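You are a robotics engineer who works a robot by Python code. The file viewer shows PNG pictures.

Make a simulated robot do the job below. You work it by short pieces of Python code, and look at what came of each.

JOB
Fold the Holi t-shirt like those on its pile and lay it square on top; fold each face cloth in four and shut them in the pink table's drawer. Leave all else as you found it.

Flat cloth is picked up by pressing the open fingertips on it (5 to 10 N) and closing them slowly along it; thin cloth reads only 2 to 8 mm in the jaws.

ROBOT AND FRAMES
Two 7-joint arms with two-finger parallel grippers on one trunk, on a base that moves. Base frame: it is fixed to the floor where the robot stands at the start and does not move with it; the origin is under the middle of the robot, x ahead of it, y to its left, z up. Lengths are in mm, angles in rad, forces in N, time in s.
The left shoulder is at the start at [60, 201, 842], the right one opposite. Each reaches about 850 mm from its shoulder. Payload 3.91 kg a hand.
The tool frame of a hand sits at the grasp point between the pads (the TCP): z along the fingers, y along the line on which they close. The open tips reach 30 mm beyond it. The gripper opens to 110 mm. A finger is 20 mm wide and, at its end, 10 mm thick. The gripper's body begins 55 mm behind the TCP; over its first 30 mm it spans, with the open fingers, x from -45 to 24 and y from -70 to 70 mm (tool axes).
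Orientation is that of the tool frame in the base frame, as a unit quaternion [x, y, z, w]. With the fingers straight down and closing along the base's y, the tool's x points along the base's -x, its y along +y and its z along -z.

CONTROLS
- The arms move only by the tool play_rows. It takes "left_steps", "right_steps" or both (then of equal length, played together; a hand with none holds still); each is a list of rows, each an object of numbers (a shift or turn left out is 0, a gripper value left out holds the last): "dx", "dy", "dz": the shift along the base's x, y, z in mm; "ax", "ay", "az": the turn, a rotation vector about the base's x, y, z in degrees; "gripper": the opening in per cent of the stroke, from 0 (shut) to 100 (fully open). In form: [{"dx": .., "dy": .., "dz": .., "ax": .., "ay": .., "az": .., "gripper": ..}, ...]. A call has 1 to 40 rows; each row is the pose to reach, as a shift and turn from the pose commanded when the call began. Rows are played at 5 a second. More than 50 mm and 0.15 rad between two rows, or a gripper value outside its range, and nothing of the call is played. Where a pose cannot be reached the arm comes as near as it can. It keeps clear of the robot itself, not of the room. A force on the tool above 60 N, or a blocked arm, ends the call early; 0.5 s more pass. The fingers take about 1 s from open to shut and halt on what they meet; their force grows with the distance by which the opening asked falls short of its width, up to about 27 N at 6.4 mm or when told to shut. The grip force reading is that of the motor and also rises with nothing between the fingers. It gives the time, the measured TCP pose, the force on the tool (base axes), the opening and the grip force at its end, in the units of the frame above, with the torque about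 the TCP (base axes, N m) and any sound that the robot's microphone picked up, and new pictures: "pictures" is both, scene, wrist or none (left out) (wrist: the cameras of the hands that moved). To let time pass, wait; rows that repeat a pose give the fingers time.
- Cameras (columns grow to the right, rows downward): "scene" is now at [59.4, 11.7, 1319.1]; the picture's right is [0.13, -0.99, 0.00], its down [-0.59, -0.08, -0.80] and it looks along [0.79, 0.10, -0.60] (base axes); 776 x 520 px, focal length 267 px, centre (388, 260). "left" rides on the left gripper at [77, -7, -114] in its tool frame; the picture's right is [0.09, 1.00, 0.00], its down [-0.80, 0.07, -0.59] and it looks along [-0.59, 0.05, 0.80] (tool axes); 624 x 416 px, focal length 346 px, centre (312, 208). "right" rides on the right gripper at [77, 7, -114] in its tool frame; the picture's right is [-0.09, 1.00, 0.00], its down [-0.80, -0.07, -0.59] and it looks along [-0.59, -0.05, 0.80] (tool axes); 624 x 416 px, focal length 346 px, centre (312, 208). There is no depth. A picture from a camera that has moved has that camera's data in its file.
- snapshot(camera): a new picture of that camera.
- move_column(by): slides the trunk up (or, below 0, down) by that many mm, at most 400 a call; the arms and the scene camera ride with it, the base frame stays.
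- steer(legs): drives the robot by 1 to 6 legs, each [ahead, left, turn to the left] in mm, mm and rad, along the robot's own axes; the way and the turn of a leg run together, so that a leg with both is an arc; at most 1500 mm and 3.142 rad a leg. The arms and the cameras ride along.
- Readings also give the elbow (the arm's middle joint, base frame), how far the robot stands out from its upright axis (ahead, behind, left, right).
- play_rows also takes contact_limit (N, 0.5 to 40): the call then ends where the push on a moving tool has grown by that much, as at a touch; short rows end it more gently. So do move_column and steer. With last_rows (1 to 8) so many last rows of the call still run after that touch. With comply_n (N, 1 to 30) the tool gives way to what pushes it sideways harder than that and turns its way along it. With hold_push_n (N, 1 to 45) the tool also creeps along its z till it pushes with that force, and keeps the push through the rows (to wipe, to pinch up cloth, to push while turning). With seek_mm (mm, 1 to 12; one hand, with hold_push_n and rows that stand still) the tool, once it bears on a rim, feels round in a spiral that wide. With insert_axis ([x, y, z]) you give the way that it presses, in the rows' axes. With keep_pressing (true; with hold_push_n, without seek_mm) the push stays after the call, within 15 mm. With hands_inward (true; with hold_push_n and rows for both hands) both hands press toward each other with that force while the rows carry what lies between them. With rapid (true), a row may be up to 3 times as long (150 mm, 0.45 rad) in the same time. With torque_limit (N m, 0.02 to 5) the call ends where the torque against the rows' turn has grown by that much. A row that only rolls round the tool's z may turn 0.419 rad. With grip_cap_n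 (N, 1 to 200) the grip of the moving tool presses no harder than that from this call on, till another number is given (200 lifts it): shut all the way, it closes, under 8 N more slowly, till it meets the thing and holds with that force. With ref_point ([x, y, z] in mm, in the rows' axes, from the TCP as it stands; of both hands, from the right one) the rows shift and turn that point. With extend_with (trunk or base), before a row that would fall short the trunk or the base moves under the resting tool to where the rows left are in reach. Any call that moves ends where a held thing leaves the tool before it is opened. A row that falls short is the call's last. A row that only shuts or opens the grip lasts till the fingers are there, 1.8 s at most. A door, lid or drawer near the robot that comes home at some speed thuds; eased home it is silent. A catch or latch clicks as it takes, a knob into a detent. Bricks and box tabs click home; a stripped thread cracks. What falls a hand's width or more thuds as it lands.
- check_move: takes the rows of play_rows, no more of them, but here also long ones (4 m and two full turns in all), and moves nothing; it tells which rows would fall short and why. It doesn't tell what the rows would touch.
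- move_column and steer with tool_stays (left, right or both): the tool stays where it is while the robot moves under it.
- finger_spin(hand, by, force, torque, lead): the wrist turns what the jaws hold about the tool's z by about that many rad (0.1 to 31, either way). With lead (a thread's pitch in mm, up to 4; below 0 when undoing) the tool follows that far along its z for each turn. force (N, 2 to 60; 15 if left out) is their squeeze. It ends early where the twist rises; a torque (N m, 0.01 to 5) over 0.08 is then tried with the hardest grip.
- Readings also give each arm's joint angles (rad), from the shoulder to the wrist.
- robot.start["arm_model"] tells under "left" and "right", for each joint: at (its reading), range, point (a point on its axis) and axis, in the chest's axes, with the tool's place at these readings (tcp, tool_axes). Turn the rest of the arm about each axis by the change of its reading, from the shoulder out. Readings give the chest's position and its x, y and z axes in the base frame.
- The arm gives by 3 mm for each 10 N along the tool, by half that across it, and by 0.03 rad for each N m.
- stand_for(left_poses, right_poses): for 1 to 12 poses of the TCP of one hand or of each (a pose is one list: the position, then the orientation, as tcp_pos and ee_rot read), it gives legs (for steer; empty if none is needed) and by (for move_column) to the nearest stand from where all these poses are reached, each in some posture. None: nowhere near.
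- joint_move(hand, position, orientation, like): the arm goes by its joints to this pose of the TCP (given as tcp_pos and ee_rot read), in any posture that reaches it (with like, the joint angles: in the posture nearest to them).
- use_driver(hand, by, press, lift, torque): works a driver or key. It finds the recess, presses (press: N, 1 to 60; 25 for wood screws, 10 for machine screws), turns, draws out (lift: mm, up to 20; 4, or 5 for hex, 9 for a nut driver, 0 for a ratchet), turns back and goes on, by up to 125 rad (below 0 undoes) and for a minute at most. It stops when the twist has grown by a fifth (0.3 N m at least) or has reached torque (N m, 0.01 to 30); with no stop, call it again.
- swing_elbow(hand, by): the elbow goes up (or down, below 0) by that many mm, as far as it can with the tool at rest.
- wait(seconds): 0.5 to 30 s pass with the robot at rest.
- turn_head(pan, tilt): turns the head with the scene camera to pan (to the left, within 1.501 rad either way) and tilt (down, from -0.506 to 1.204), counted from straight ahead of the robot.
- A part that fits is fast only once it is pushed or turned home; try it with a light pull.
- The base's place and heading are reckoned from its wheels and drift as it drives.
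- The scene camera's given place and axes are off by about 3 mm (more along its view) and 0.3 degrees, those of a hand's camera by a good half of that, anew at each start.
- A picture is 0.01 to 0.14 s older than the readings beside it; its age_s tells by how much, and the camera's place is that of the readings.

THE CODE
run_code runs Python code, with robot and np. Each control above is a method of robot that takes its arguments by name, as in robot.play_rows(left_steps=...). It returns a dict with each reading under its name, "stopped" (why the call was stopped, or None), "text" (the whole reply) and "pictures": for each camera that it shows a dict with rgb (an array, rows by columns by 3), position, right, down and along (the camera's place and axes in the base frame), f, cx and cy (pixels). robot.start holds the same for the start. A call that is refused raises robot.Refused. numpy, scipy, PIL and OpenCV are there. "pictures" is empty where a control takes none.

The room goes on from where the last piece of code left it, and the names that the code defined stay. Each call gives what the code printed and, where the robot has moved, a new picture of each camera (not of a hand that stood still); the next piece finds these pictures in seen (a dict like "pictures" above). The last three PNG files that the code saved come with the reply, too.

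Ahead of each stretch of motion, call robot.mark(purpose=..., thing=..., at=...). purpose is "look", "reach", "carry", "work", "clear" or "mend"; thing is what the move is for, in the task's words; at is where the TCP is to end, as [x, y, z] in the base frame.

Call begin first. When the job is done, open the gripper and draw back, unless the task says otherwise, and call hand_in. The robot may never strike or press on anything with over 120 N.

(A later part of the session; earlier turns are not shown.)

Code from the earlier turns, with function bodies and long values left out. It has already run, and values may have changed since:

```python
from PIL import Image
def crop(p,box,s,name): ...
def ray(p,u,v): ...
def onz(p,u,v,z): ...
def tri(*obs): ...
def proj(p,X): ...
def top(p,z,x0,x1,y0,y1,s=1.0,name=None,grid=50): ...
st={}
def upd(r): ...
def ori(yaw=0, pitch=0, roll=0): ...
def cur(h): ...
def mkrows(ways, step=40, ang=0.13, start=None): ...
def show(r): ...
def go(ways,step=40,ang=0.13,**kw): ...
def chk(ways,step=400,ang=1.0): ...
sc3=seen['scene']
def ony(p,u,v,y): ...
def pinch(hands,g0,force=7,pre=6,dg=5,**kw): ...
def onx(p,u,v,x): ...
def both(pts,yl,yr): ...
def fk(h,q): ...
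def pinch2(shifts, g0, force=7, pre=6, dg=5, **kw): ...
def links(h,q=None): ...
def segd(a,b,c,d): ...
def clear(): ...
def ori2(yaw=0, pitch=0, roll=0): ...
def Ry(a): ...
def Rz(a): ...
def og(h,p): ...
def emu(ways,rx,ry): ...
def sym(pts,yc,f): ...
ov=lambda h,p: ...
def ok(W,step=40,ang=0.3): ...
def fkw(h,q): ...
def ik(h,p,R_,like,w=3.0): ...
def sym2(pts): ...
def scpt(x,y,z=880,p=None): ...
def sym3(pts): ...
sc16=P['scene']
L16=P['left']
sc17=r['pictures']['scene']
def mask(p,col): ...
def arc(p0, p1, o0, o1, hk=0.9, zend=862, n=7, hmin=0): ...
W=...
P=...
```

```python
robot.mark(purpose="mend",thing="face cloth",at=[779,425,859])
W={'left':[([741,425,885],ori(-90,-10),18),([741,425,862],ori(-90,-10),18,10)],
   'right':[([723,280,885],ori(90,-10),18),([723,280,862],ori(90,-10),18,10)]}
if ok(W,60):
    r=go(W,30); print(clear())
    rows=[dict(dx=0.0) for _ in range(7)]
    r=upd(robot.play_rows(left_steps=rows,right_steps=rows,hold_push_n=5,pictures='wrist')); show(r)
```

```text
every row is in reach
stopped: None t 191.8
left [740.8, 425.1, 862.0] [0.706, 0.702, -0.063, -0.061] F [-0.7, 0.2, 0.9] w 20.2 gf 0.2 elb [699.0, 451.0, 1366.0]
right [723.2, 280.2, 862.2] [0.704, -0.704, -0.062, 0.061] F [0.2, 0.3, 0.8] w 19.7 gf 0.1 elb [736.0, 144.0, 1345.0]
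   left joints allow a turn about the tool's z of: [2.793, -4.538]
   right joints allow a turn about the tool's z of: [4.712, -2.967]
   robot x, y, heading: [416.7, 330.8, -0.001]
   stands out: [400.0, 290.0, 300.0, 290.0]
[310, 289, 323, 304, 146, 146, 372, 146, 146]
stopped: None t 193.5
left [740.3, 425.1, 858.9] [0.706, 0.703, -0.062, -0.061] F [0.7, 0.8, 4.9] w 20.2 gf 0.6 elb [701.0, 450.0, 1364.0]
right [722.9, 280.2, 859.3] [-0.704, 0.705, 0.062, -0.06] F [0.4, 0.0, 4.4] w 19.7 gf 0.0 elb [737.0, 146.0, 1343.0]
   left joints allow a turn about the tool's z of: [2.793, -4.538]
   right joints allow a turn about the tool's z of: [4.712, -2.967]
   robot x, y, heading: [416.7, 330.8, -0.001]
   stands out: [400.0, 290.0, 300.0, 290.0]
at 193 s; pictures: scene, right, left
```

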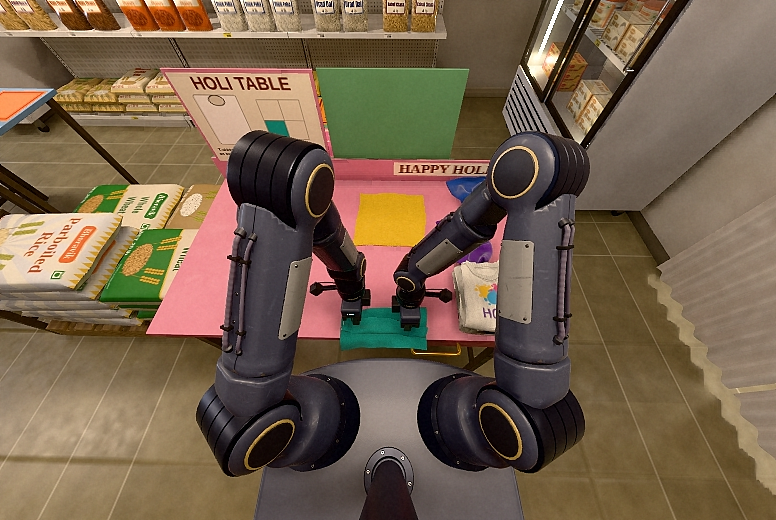

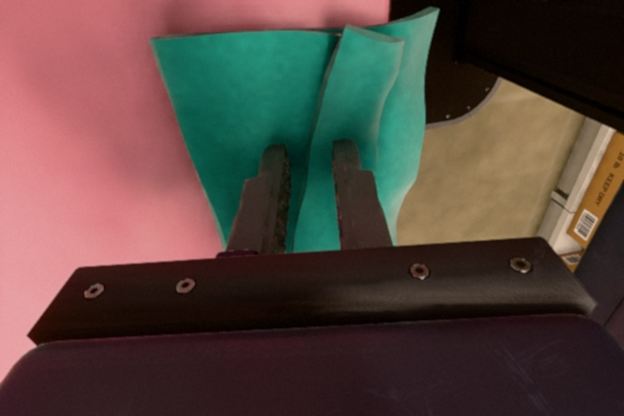

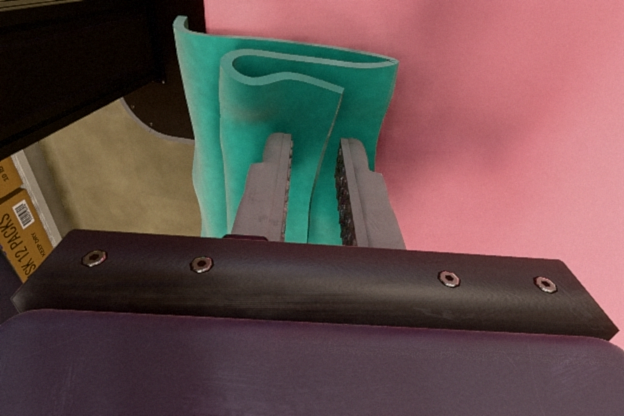

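```python
def spread_rows(w0,w1,n,delta=5.0,th0=10.0,axis='x',sgn=1):
    ws=np.linspace(w0,w1,n+1); rows=[]
    f=lambda w,t: 30*np.cos(t)+(w/2+8)*np.sin(t)
    t0=np.radians(th0)
    for k in range(1,n+3):
        wg=ws[min(k,n)]; w=ws[min(max(k-1,0),n)]; t=min(t0,np.arctan(delta/(w+8)))
        rows.append(dict(dx=float((w-w0)/2-30*(np.sin(t0)-np.sin(t))),dz=float(f(w,t)-f(w0,t0)),ay=float(-np.degrees(t0-t)),gripper=float(wg/1.1)))
    return rows
rows=spread_rows(20,108,11)
r=upd(robot.play_rows(left_steps=rows,right_steps=rows,pictures='both')); show(r)
```

```text
stopped: None t 197.1
left [779.6, 424.6, 858.5] [0.708, 0.706, -0.017, -0.015] F [-2.3, 0.1, 4.7] w 107.9 gf 0.0 elb [701.0, 447.0, 1363.0]
right [762.3, 279.5, 859.0] [0.708, -0.706, -0.013, 0.012] F [-1.2, 0.1, 2.9] w 107.9 gf 0.0 elb [728.0, 163.0, 1351.0]
   left joints allow a turn about the tool's z of: [2.793, -4.538]
   right joints allow a turn about the tool's z of: [4.538, -2.967]
   robot x, y, heading: [416.7, 330.8, -0.001]
   stands out: [430.0, 290.0, 300.0, 290.0]
at 197 s; pictures: scene, right, left
```

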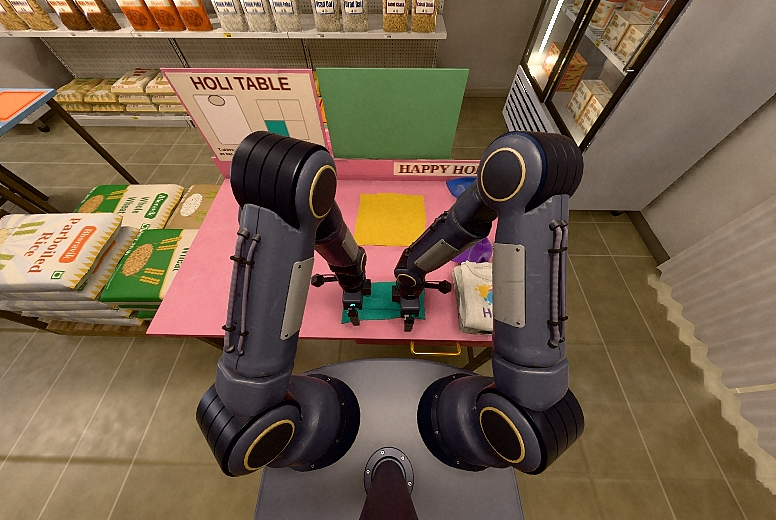

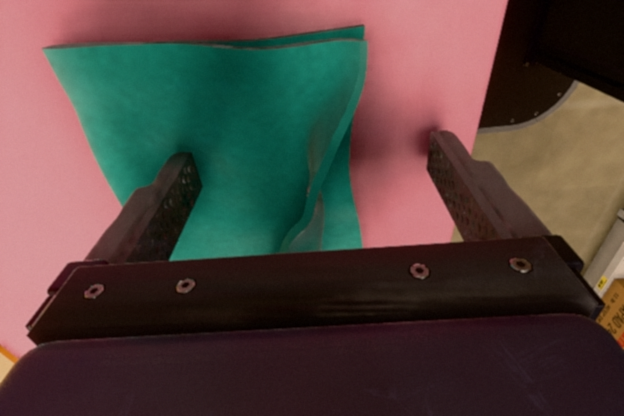

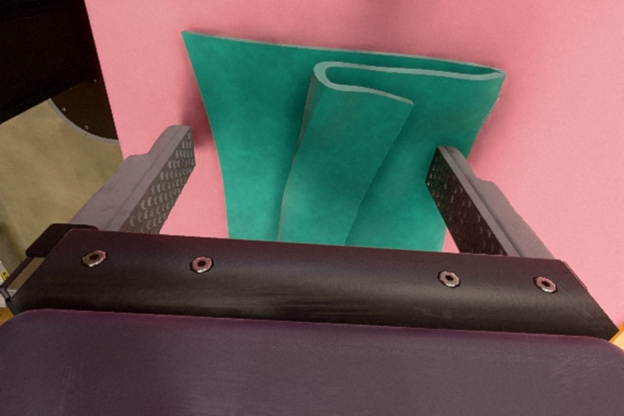

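```python
P=r['pictures'];Lx=P['left'];Rx=P['right']
for q in [(183,32),(504,72),(330,75),(318,63),(412,102),(380,165),(346,245)]: print(q,onz(Lx,*q,826),onz(Lx,*q,832),onz(Lx,*q,840))
top(Lx,833,700,900,330,500,5,'a.png',grid=10)
top(Rx,833,700,900,190,360,5,'b.png',grid=10)
crop(P['scene'],(330,270,440,335),10,'c.png')
```

```text
(183, 32) [723.29 471.57 826.  ] [725.53 472.8  832.  ] [728.51 474.44 840.  ]
(504, 72) [850.96 469.22 826.  ] [847.97 470.55 832.  ] [844.   472.32 840.  ]
(330, 75) [782.11 461.16 826.  ] [781.94 462.81 832.  ] [781.71 465.03 840.  ]
(318, 63) [776.75 465.32 826.  ] [776.8  466.81 832.  ] [776.87 468.79 840.  ]
(412, 102) [818.01 453.59 826.  ] [816.37 455.56 832.  ] [814.19 458.19 840.  ]
(380, 165) [810.79 422.1  826.  ] [809.45 425.36 832.  ] [807.66 429.7  840.  ]
(346, 245) [802.21 368.85 826.  ] [801.22 374.28 832.  ] [799.9  381.53 840.  ]
at 197 s; pictures: a.png, b.png, c.png
```

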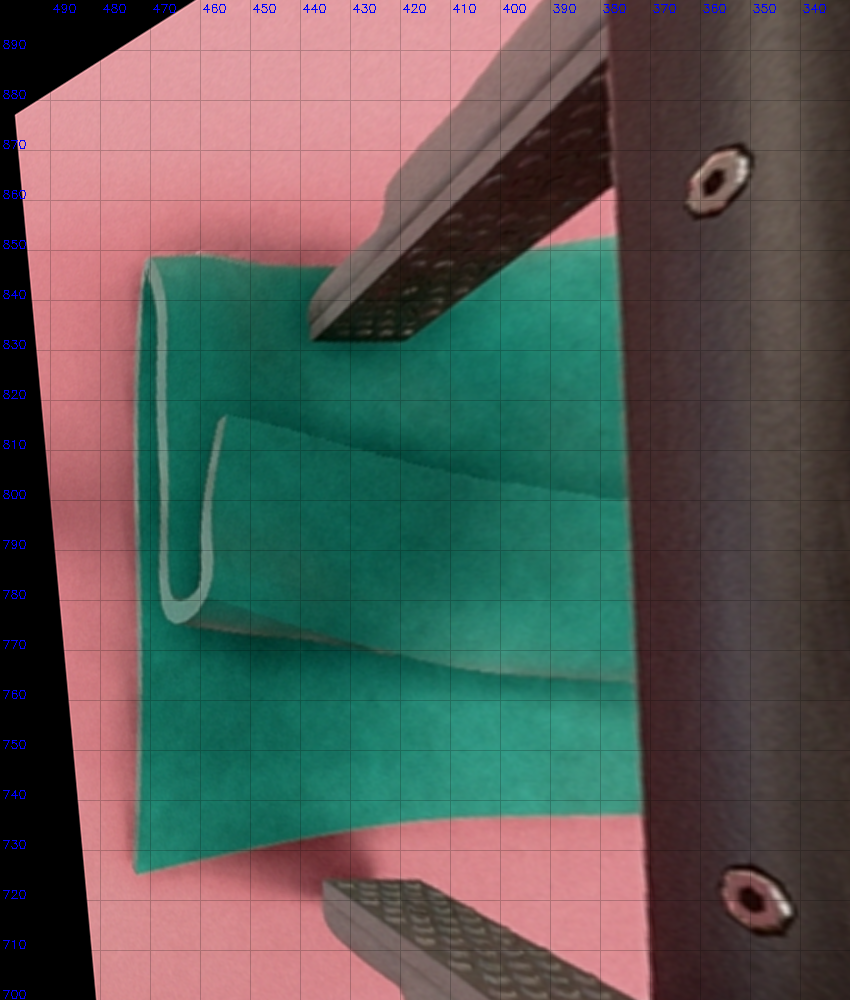

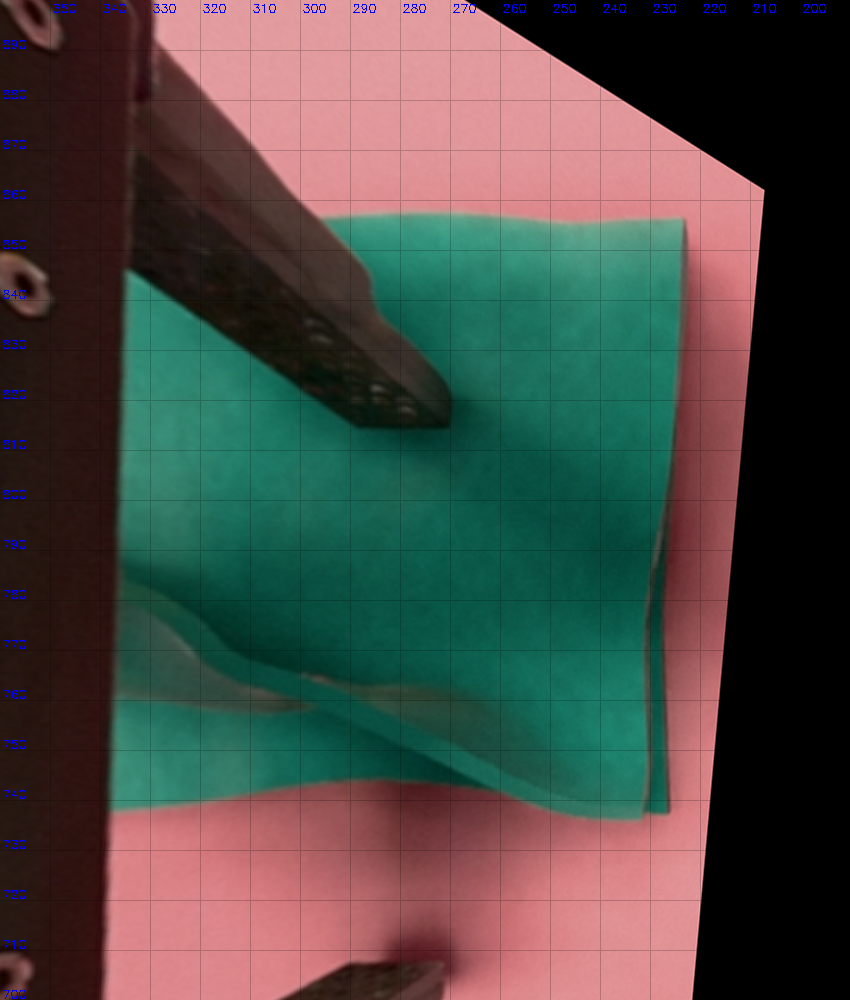

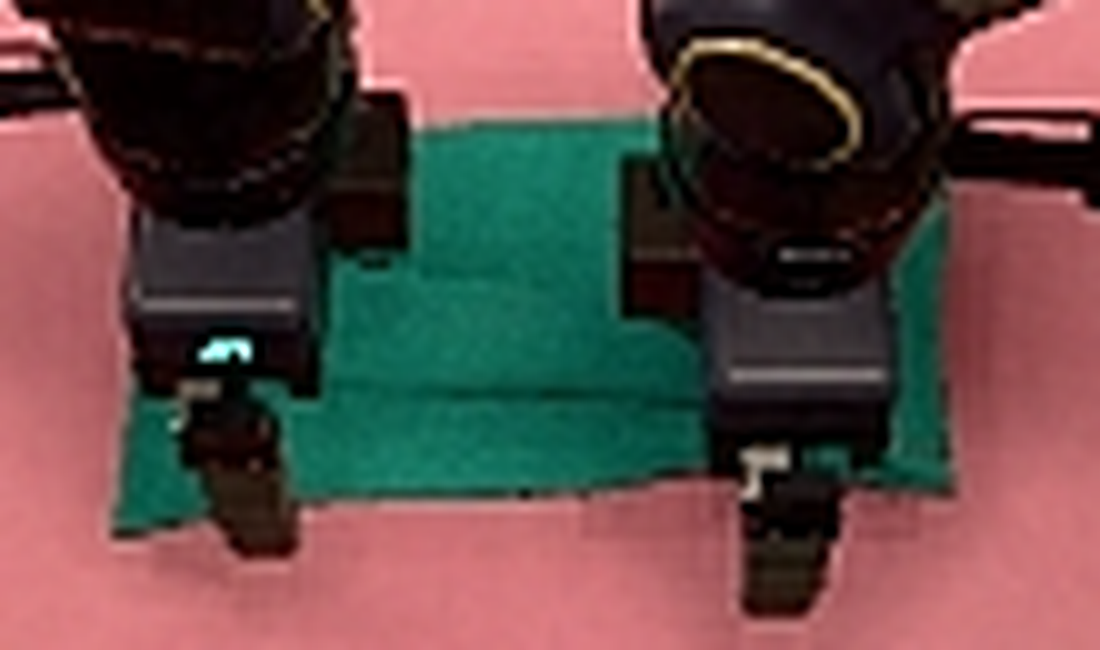

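```python
robot.mark(purpose="mend",thing="face cloth",at=[780,436,859])
W={'left':[([780,425,878],ori(-90,-3),98,10),([810,432,880],ori(-90,-6),4,10),([833,436,878],ori(-90,-8),4,6),([833,436,861],ori(-90,-8),4,8)]}
if ok(W,60):
    r=go(W,30)
    r=upd(robot.play_rows(left_steps=[dict(dx=0.0) for _ in range(6)],hold_push_n=5,pictures='wrist')); show(r)
    Image.fromarray(r['pictures']['left']['rgb']).save('a.png')
    rows=spread_rows(st['left_grip_width'],108,12,delta=2.2,th0=8)
    ws=[q['gripper']*1.1 for q in rows]
    w0=st['left_grip_width']
    for k,q in enumerate(rows):
        w=w0 if k==0 else ws[k-1]
        q['dx']-=float(w-w0)
    r=upd(robot.play_rows(left_steps=rows,pictures='both')); show(r)
```

```text
every row is in reach
stopped: None t 200.9
left [833.5, 436.8, 860.0] [0.703, 0.708, -0.049, -0.051] F [-0.9, 0.1, 0.4] w 4.1 gf 0.1 elb [725.0, 460.0, 1344.0]
right [762.6, 279.7, 858.9] [0.708, -0.706, -0.013, 0.012] F [-0.8, -0.4, 2.9] w 107.9 gf 0.1 elb [728.0, 163.0, 1351.0]
   left joints allow a turn about the tool's z of: [2.443, -5.236]
   robot x, y, heading: [416.7, 330.8, -0.001]
   stands out: [490.0, 290.0, 300.0, 290.0]
stopped: None t 202.3
left [833.2, 436.8, 857.0] [0.703, 0.708, -0.048, -0.05] F [-0.7, 0.6, 4.4] w 4.1 gf 0.1 elb [727.0, 459.0, 1342.0]
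right [762.6, 279.7, 858.9] [0.708, -0.706, -0.013, 0.012] F [-0.8, -0.5, 2.9] w 107.9 gf 0.1 elb [728.0, 163.0, 1351.0]
   left joints allow a turn about the tool's z of: [2.443, -5.236]
   robot x, y, heading: [416.7, 330.8, -0.001]
   stands out: [490.0, 290.0, 300.0, 290.0]
stopped: None t 206.6
left [778.5, 436.7, 856.7] [0.705, 0.709, -0.004, -0.005] F [0.9, 0.3, 4.2] w 107.9 gf 0.8 elb [702.0, 452.0, 1364.0]
right [762.6, 279.7, 858.9] [0.708, -0.706, -0.014, 0.012] F [-0.8, -0.4, 2.8] w 107.9 gf 0.0 elb [728.0, 163.0, 1351.0]
   left joints allow a turn about the tool's z of: [2.793, -5.061]
   robot x, y, heading: [416.7, 330.8, -0.001]
   stands out: [430.0, 290.0, 300.0, 290.0]
at 207 s; pictures: scene, left, a.png
```

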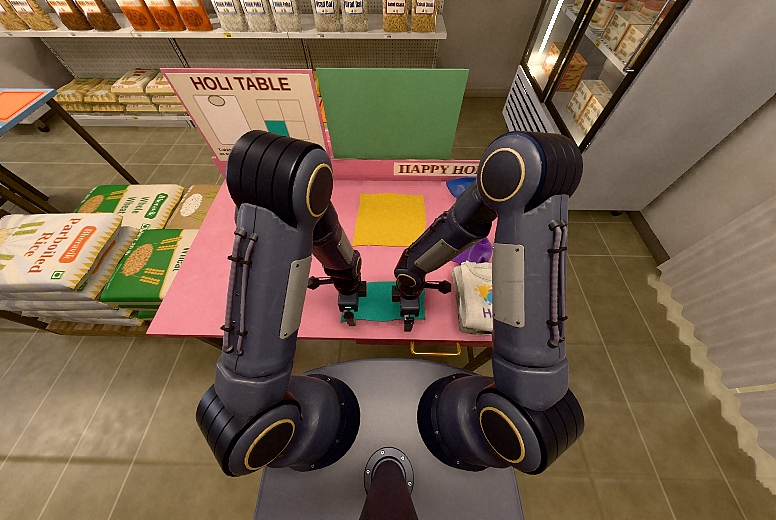

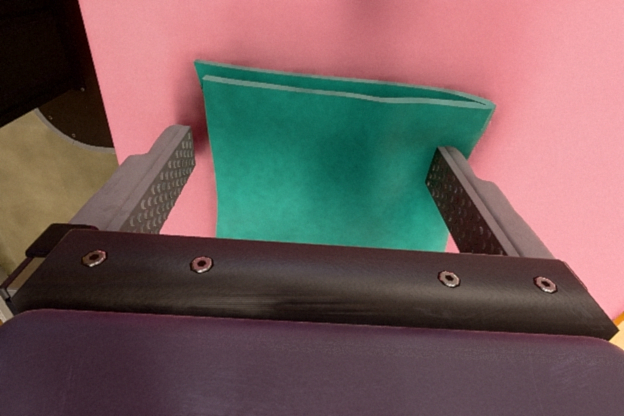

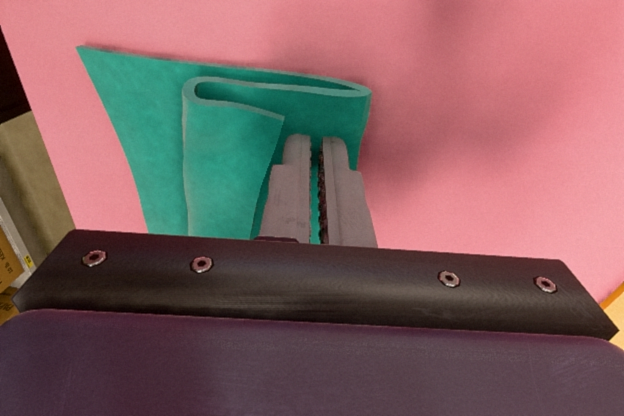

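```python
robot.mark(purpose="reach",thing="face cloth",at=[1125,430,900])
W={'left':[([780,437,885],ori(-90,0),98,14),([1060,432,915],ori(-90,0),42,45)],
   'right':[([765,279,885],ori(90,0),98,14),([1050,222,925],ori(90,0),42,45)]}
if ok(W,60):
    r=go(W,45)
    r=upd(robot.steer(legs=[[30,0,0.0]])); show(r)
    P={c:robot.snapshot(camera=c)['pictures'][c] for c in('scene','left','right')}
    top(P['scene'],825,680,1300,150,520,1.7,'a.png',grid=20)
    top(P['left'],825,960,1290,330,500,3.3,'b.png',grid=10)
    top(P['right'],825,960,1290,160,330,3.3,'c.png',grid=10)
```

```text
every row is in reach
stopped: None t 209.1
left [1058.5, 432.0, 913.1] [0.708, 0.706, -0.002, -0.004] F [-1.0, 0.3, 0.0] w 45.8 gf 0.2 elb [781.0, 468.0, 1263.0]
right [1050.1, 222.1, 924.2] [0.708, -0.706, -0.004, 0.002] F [0.1, 0.0, 0.4] w 46.3 gf 0.2 elb [789.0, 104.0, 1259.0]
   left joints allow a turn about the tool's z of: [1.745, -4.712]
   right joints allow a turn about the tool's z of: [4.712, -1.92]
   robot x, y, heading: [416.7, 330.8, -0.001]
   stands out: [690.0, 290.0, 290.0, 300.0]
stopped: None t 210.3
left [1088.7, 431.9, 913.2] [0.708, 0.706, -0.002, -0.003] F [-0.6, -0.1, 0.1] w 45.8 gf 0.0 elb [811.0, 468.0, 1263.0]
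right [1080.1, 222.2, 923.6] [0.708, -0.707, -0.003, 0.002] F [-0.2, 0.0, 0.3] w 46.3 gf 0.0 elb [819.0, 104.0, 1259.0]
   robot x, y, heading: [444.7, 333.3, 0.002]
   stands out: [700.0, 290.0, 290.0, 300.0]
at 210 s; pictures: scene, right, left, a.png, b.png, c.png
```

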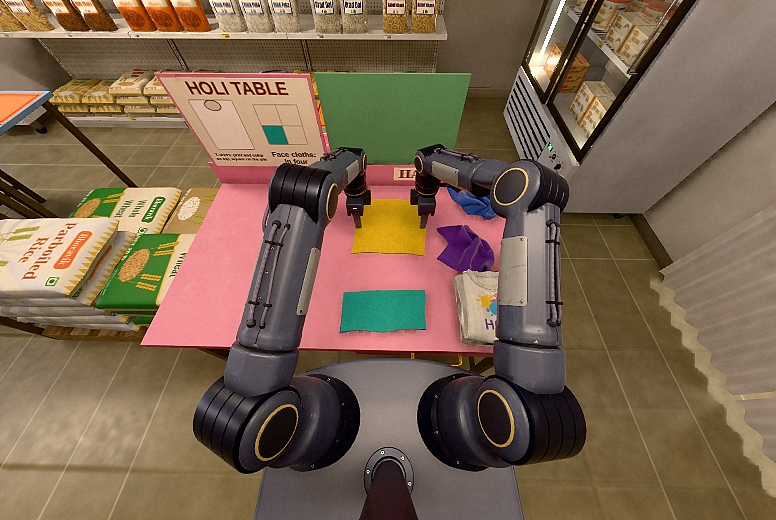

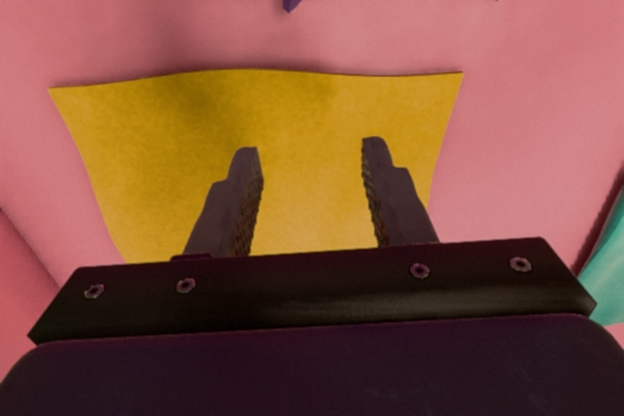

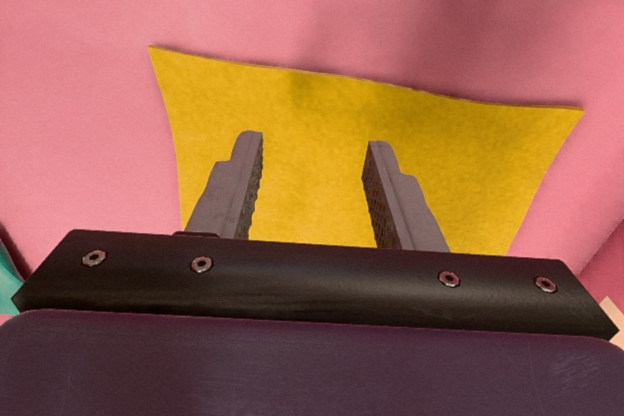

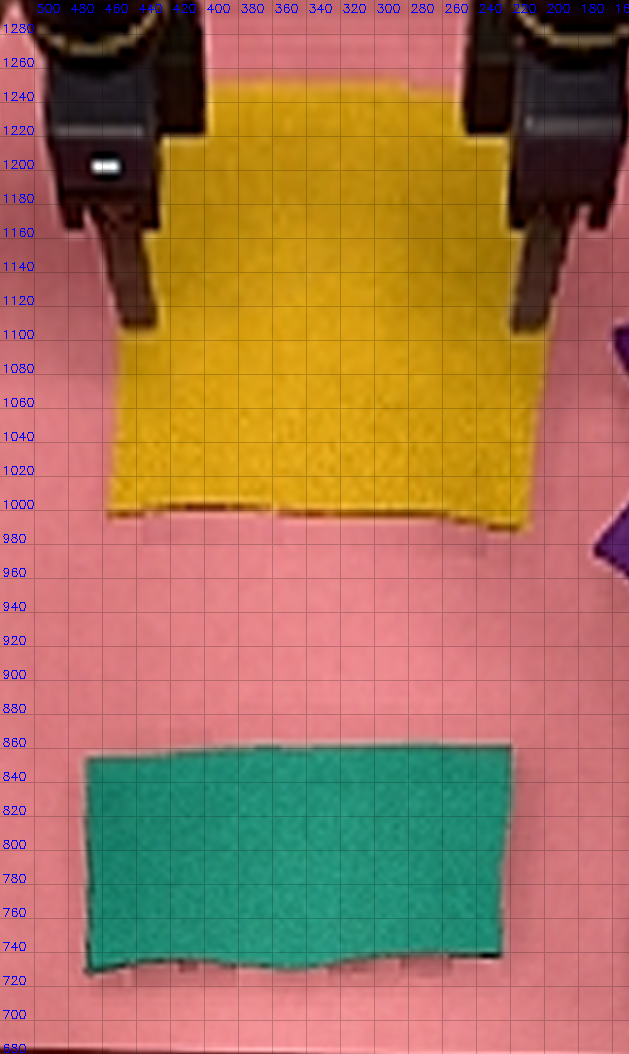

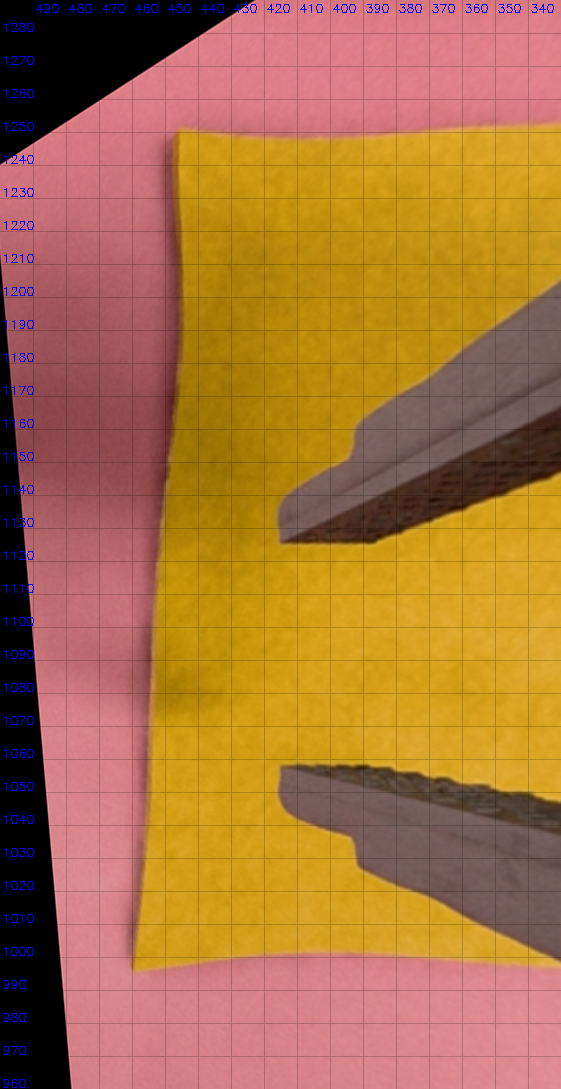

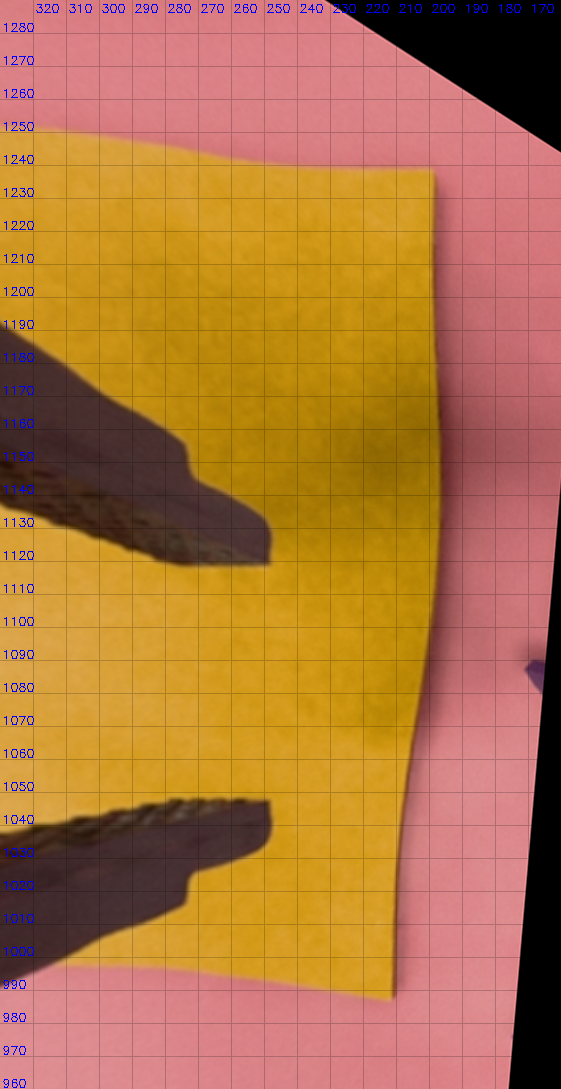

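```python
robot.mark(purpose="reach",thing="face cloth",at=[1124,422,853])
W={'left':[([1122,423,875],ori(-92.7,0),42),([1124,422,856],ori(-92.7,0),42,10)],
   'right':[([1113,227,880],ori(87.3,0),42),([1115,228,856],ori(87.3,0),42,10)]}
if ok(W,60):
    r=go(W,25)
    robot.mark(purpose="work",thing="face cloth",at=[1124,422,853])
    r=pinch2({'left':(0,0),'right':(0,0)},42,force=9,pre=7,pictures='both'); P=r['pictures']
    top(P['left'],825,960,1290,330,500,3.3,'b.png',grid=10)
    top(P['right'],825,960,1290,160,330,3.3,'c.png',grid=10)
```

```text
every row is in reach
stopped: None t 212.5
left [1123.5, 422.4, 856.7] [0.724, 0.69, 0.001, 0.0] F [-0.5, 0.0, 0.2] w 45.8 gf 0.1 elb [836.0, 466.0, 1186.0]
right [1114.3, 227.8, 856.4] [-0.692, 0.722, 0.0, 0.001] F [-0.1, 0.1, 0.3] w 46.3 gf 0.1 elb [843.0, 128.0, 1189.0]
   left joints allow a turn about the tool's z of: [1.571, -4.712]
   right joints allow a turn about the tool's z of: [4.538, -1.92]
   robot x, y, heading: [444.7, 333.3, 0.002]
   stands out: [730.0, 290.0, 290.0, 290.0]
stopped: None t 222.5
left [1123.6, 422.1, 853.2] [0.724, 0.69, 0.001, 0.004] F [-0.6, -0.8, 8.8] w 8.1 gf 4.9 elb [837.0, 468.0, 1182.0]
right [1115.5, 228.8, 853.9] [-0.69, 0.724, -0.001, 0.004] F [-1.0, 1.8, 8.9] w 7.8 gf 5.7 elb [844.0, 129.0, 1185.0]
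   left joints allow a turn about the tool's z of: [1.571, -4.538]
   right joints allow a turn about the tool's z of: [4.538, -1.92]
   robot x, y, heading: [444.7, 333.3, 0.002]
   stands out: [730.0, 290.0, 290.0, 290.0]
at 223 s; pictures: scene, right, left, b.png, c.png
```

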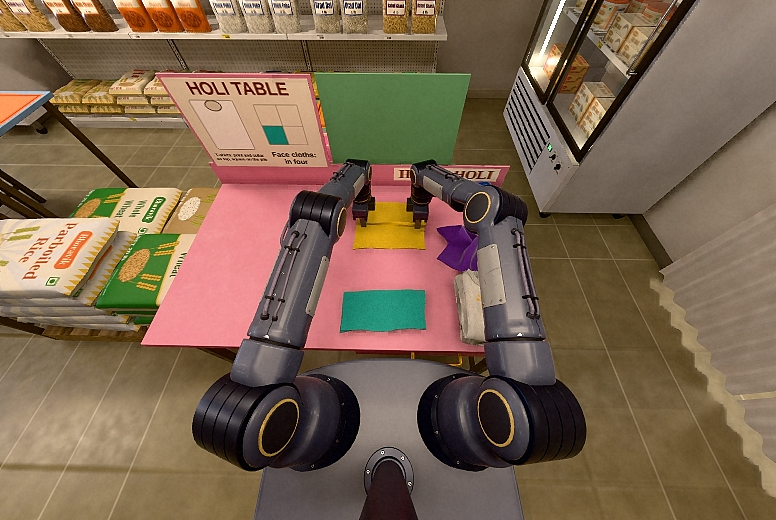

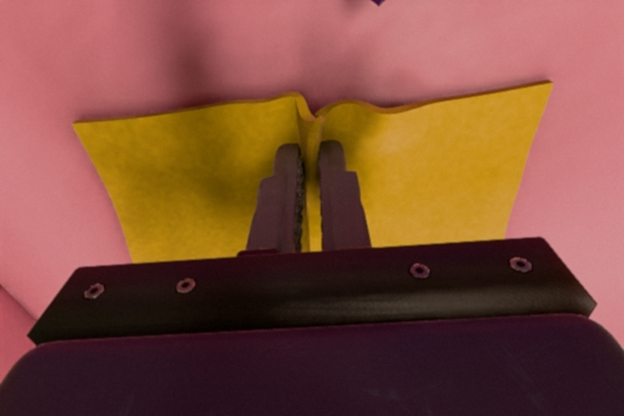

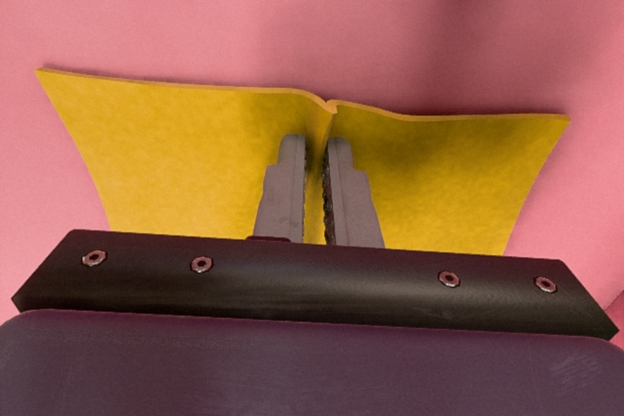

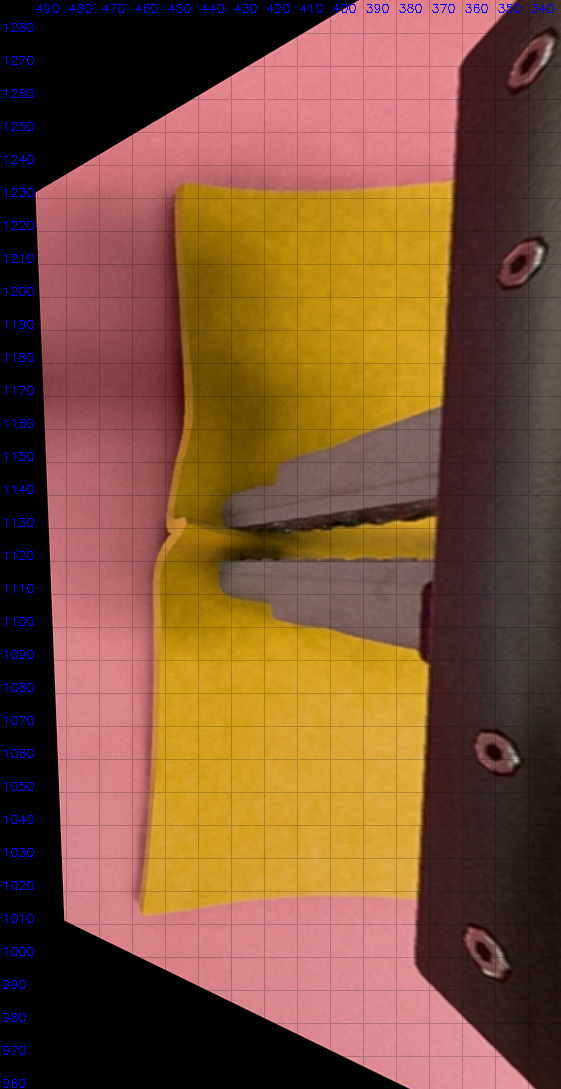

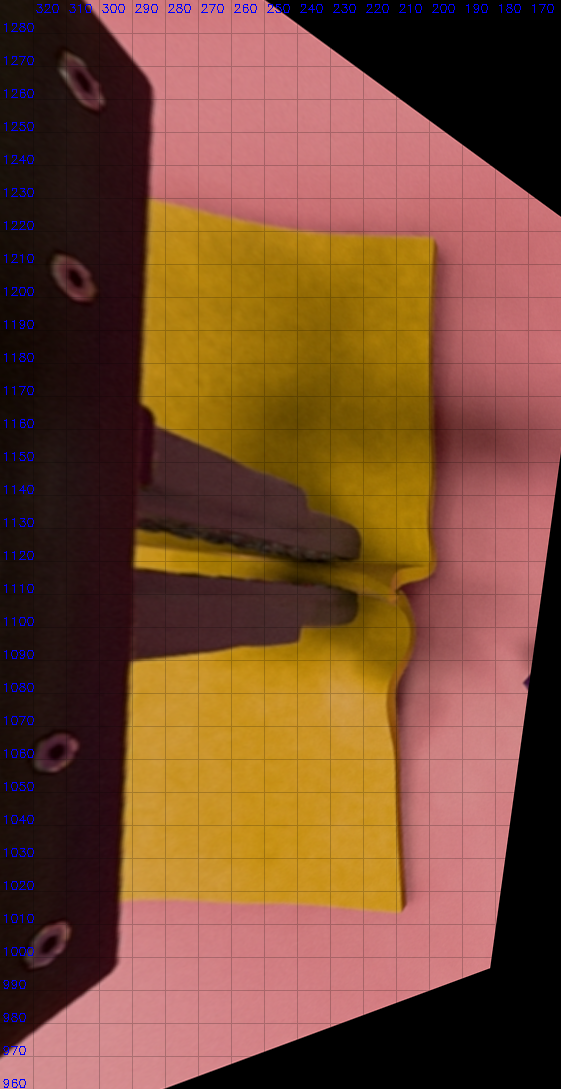

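```python
robot.mark(purpose="work",thing="face cloth",at=[1105,422,972])
def two(pts,yl,yr,dxl=4,dxr=-4,yaw=-2.7):
    return {'left':[([x+dxl,yl,z],Rz(yaw)*ori(-90,p),g,s) for x,z,p,g,s in pts],'right':[([x+dxr,yr,z],Rz(yaw)*ori(90,p),g,s) for x,z,p,g,s in pts]}
W=two([(1119.5,855,0,0,5),(1119.5,855.5,0,0,5),(1119.5,856,0,0,5),(1119.5,870,0,0,10),(1112,930,8,0,20),(1100,972,20,0,16)],422,228.5)
if ok(W,60):
    r=go(W,pictures='both'); P=r['pictures']
```

```text
every row is in reach
stopped: None t 225.5
left [1103.6, 422.1, 966.0] [0.713, 0.68, 0.118, 0.124] F [-0.4, -0.2, -0.4] w 4.1 gf 26.6 elb [770.0, 467.0, 1328.0]
right [1095.3, 227.8, 966.1] [-0.68, 0.713, -0.126, 0.114] F [-0.1, -0.2, 0.1] w 6.7 gf 2.2 elb [784.0, 110.0, 1320.0]
   left joints allow a turn about the tool's z of: [2.094, -5.061]
   right joints allow a turn about the tool's z of: [4.887, -2.269]
   robot x, y, heading: [444.7, 333.3, 0.002]
   stands out: [690.0, 290.0, 300.0, 290.0]
at 226 s; pictures: scene, right, left
```

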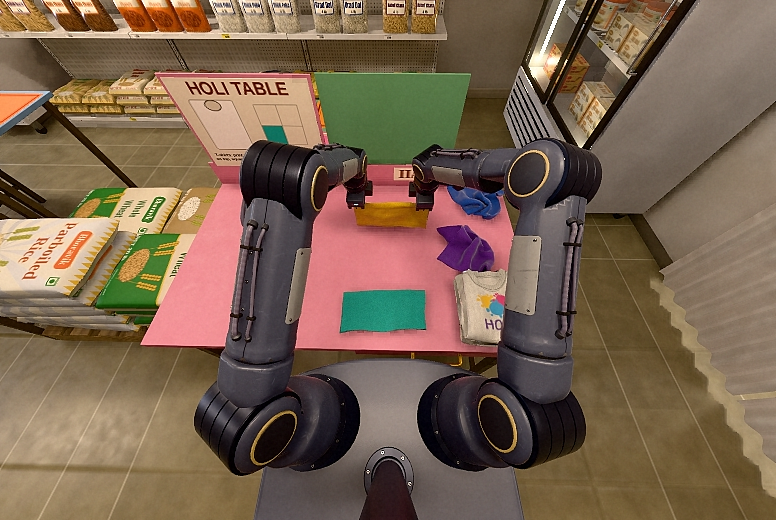

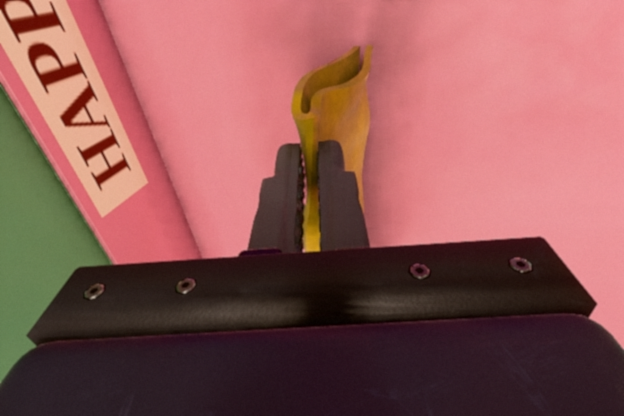

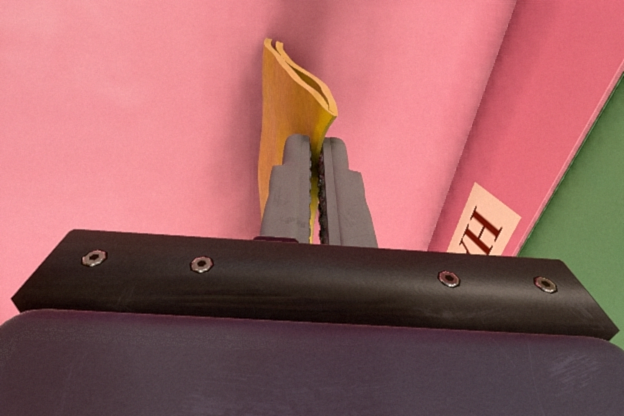

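```python
robot.mark(purpose="work",thing="face cloth",at=[954,422,858])
W=two([(1080,950,26,0,12),(1050,925,32,0,16),(1015,897,37,0,16),(980,872,41,0,14),(950,857,44,0,12)],422,228,dxl=0,dxr=0,yaw=0)
if ok(W,60):
    r=go(W,pictures='both'); P=r['pictures']; print(clear())
```

```text
every row is in reach
stopped: None t 231.8
left [950.4, 422.1, 858.4] [0.654, 0.658, 0.264, 0.263] F [-0.3, -0.1, -0.2] w 4.1 gf 26.4 elb [795.0, 517.0, 1304.0]
right [949.5, 228.6, 857.9] [-0.655, 0.656, -0.265, 0.265] F [-0.4, -0.3, 0.2] w 6.7 gf 2.9 elb [674.0, 410.0, 1223.0]
   left joints allow a turn about the tool's z of: [0.0, -6.283]
   right joints allow a turn about the tool's z of: [6.283, 0.0]
   robot x, y, heading: [444.7, 333.3, 0.002]
   stands out: [530.0, 290.0, 290.0, 300.0]
[114, 114, 392, 146, 140, 193, 253, 156, 193]
at 232 s; pictures: scene, right, left
```

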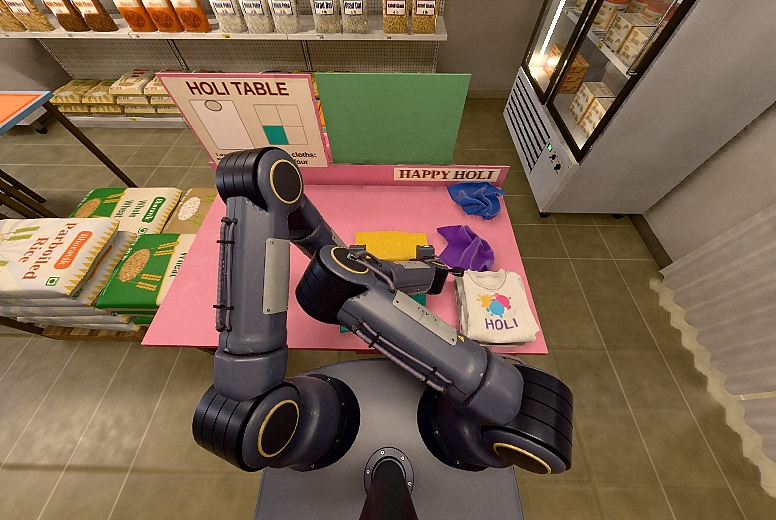

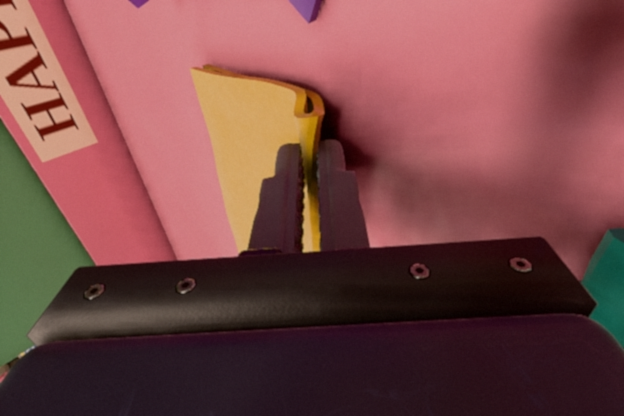

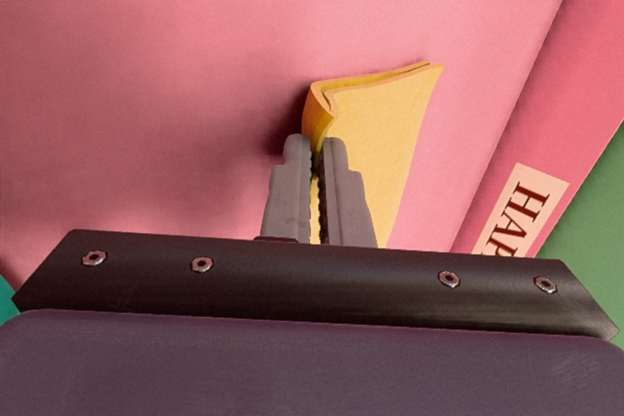

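```python
robot.mark(purpose="clear",thing="face cloth",at=[930,470,1000])
W=two([(950,860,44,15,5),(950,860.5,44,15,5),(950,861,44,15,5),(950,861.5,44,15,5),(926,872,42,15,9)],422,228,0,0,0)
W['left']+=[([915,440,930],ori(-90,10),36,25),([880,560,1010],ori(-80,0),36,35)]
W['right']+=[([915,220,935],ori(90,10),36,25),([880,200,1030],ori(60,0),36,35)]
if ok(W,60):
    r=go(W,pictures='both'); P=r['pictures']; print(clear())
    top(P['scene'],826,680,1360,-120,520,1.6,'a.png',grid=20)
```

```text
every row is in reach
stopped: None t 235.4
left [918.4, 432.6, 906.6] [0.694, 0.692, 0.139, 0.139] F [-0.6, 0.0, -0.3] w 40.0 gf 0.1 elb [741.0, 550.0, 1369.0]
right [917.4, 221.1, 921.7] [0.7, -0.699, 0.102, -0.102] F [-0.1, -0.2, 0.2] w 39.8 gf 0.1 elb [726.0, 116.0, 1383.0]
   left hand out of reach, approached as far as the arm can: row 11 (row 11: joint 7 at its end (1 is at the shoulder); short by 12.0 mm and 0.105 rad)
   left joints allow a turn about the tool's z of: [0.0, -6.283]
   right joints allow a turn about the tool's z of: [5.411, -2.793]
   robot x, y, heading: [444.7, 333.3, 0.002]
   stands out: [510.0, 290.0, 290.0, 290.0]
[403, 395, 412, 396, 214, 213, 409, 214, 212]
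at 235 s; pictures: scene, right, left, a.png
```

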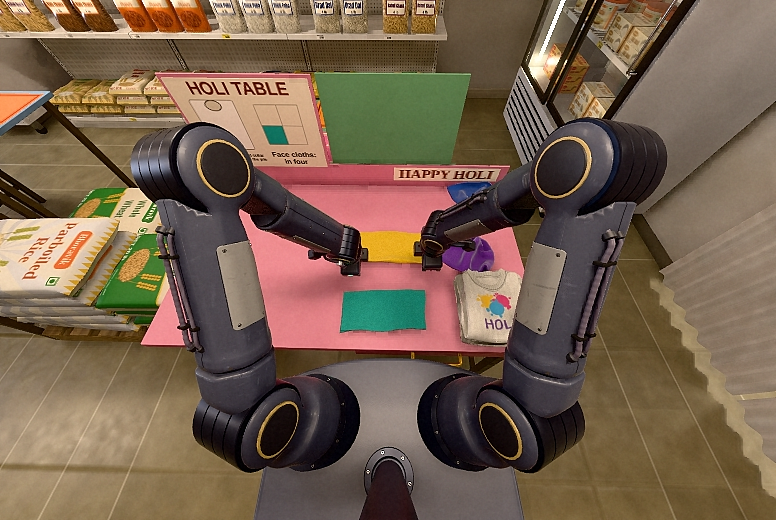

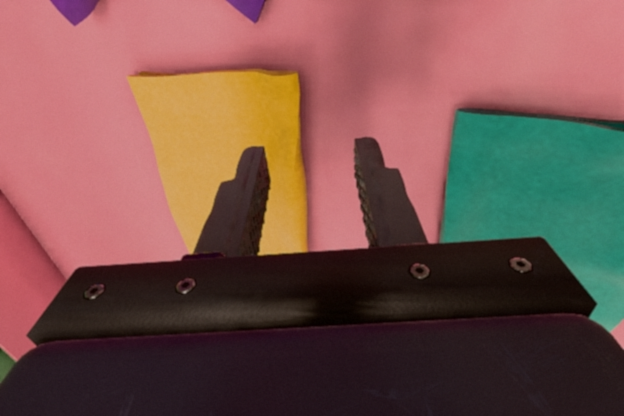

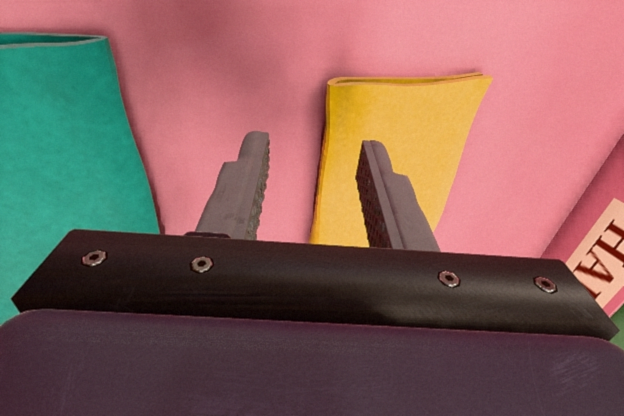

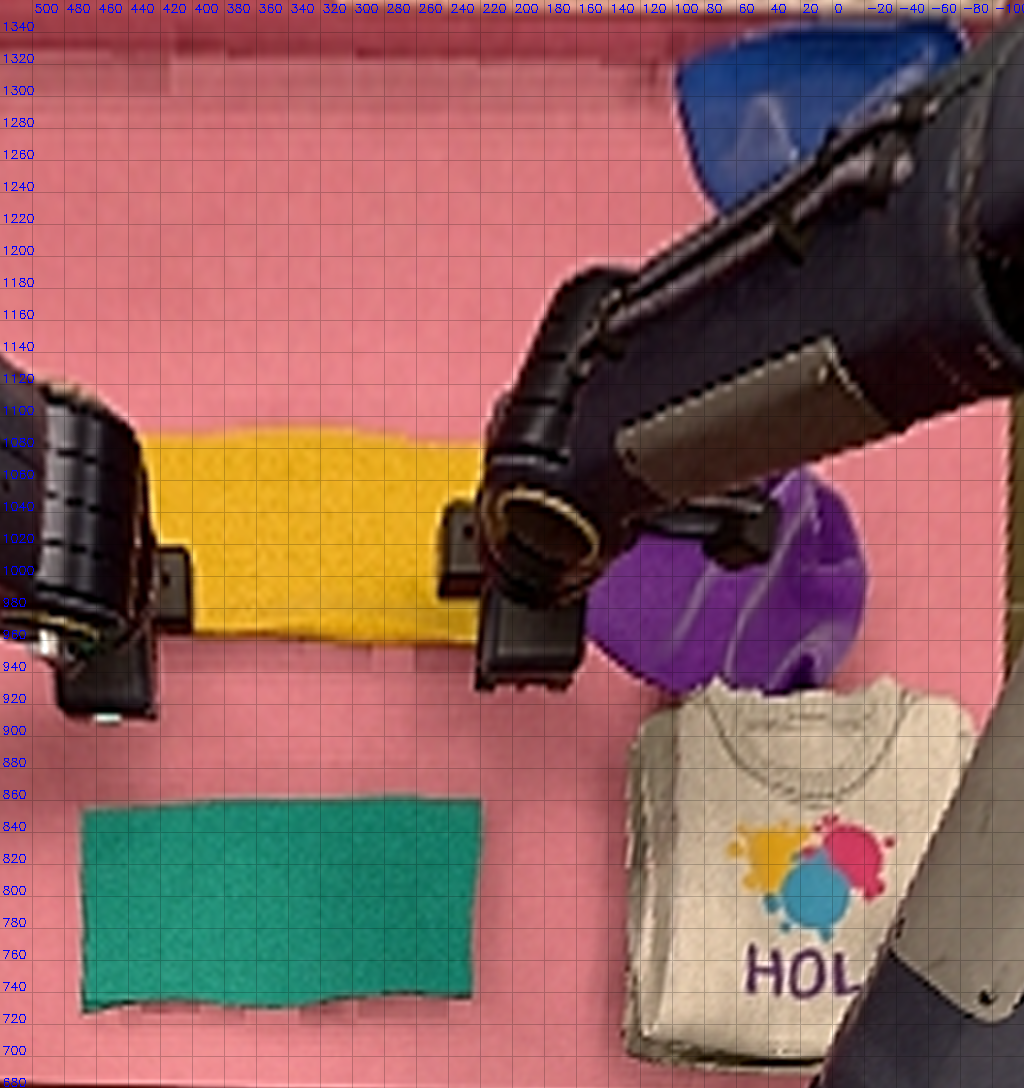

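```python
print(st['left_joint angles'],st['right_joint angles'])
sc20=P['scene'];R20=P['right']
# purple corners
print('A',tri((L16,518,59),(sc16,351.3,236.5)))
crop(sc16,(340,155,440,255),11,'a.png')
crop(sc17,(425,168,525,268),11,'b.png')
crop(sc3,(335,108,420,185),13,'c.png')
```

```text
[-0.3, 0.792, -0.045, 2.033, 1.566, -0.387, -3.002] [-0.335, 0.738, -0.126, 1.983, -0.997, 0.379, -0.443]
A (array([977.19, 173.35, 820.34]), [np.float64(2.142929606375956), np.float64(2.142929606375752)])
at 235 s; pictures: a.png, b.png, c.png
```

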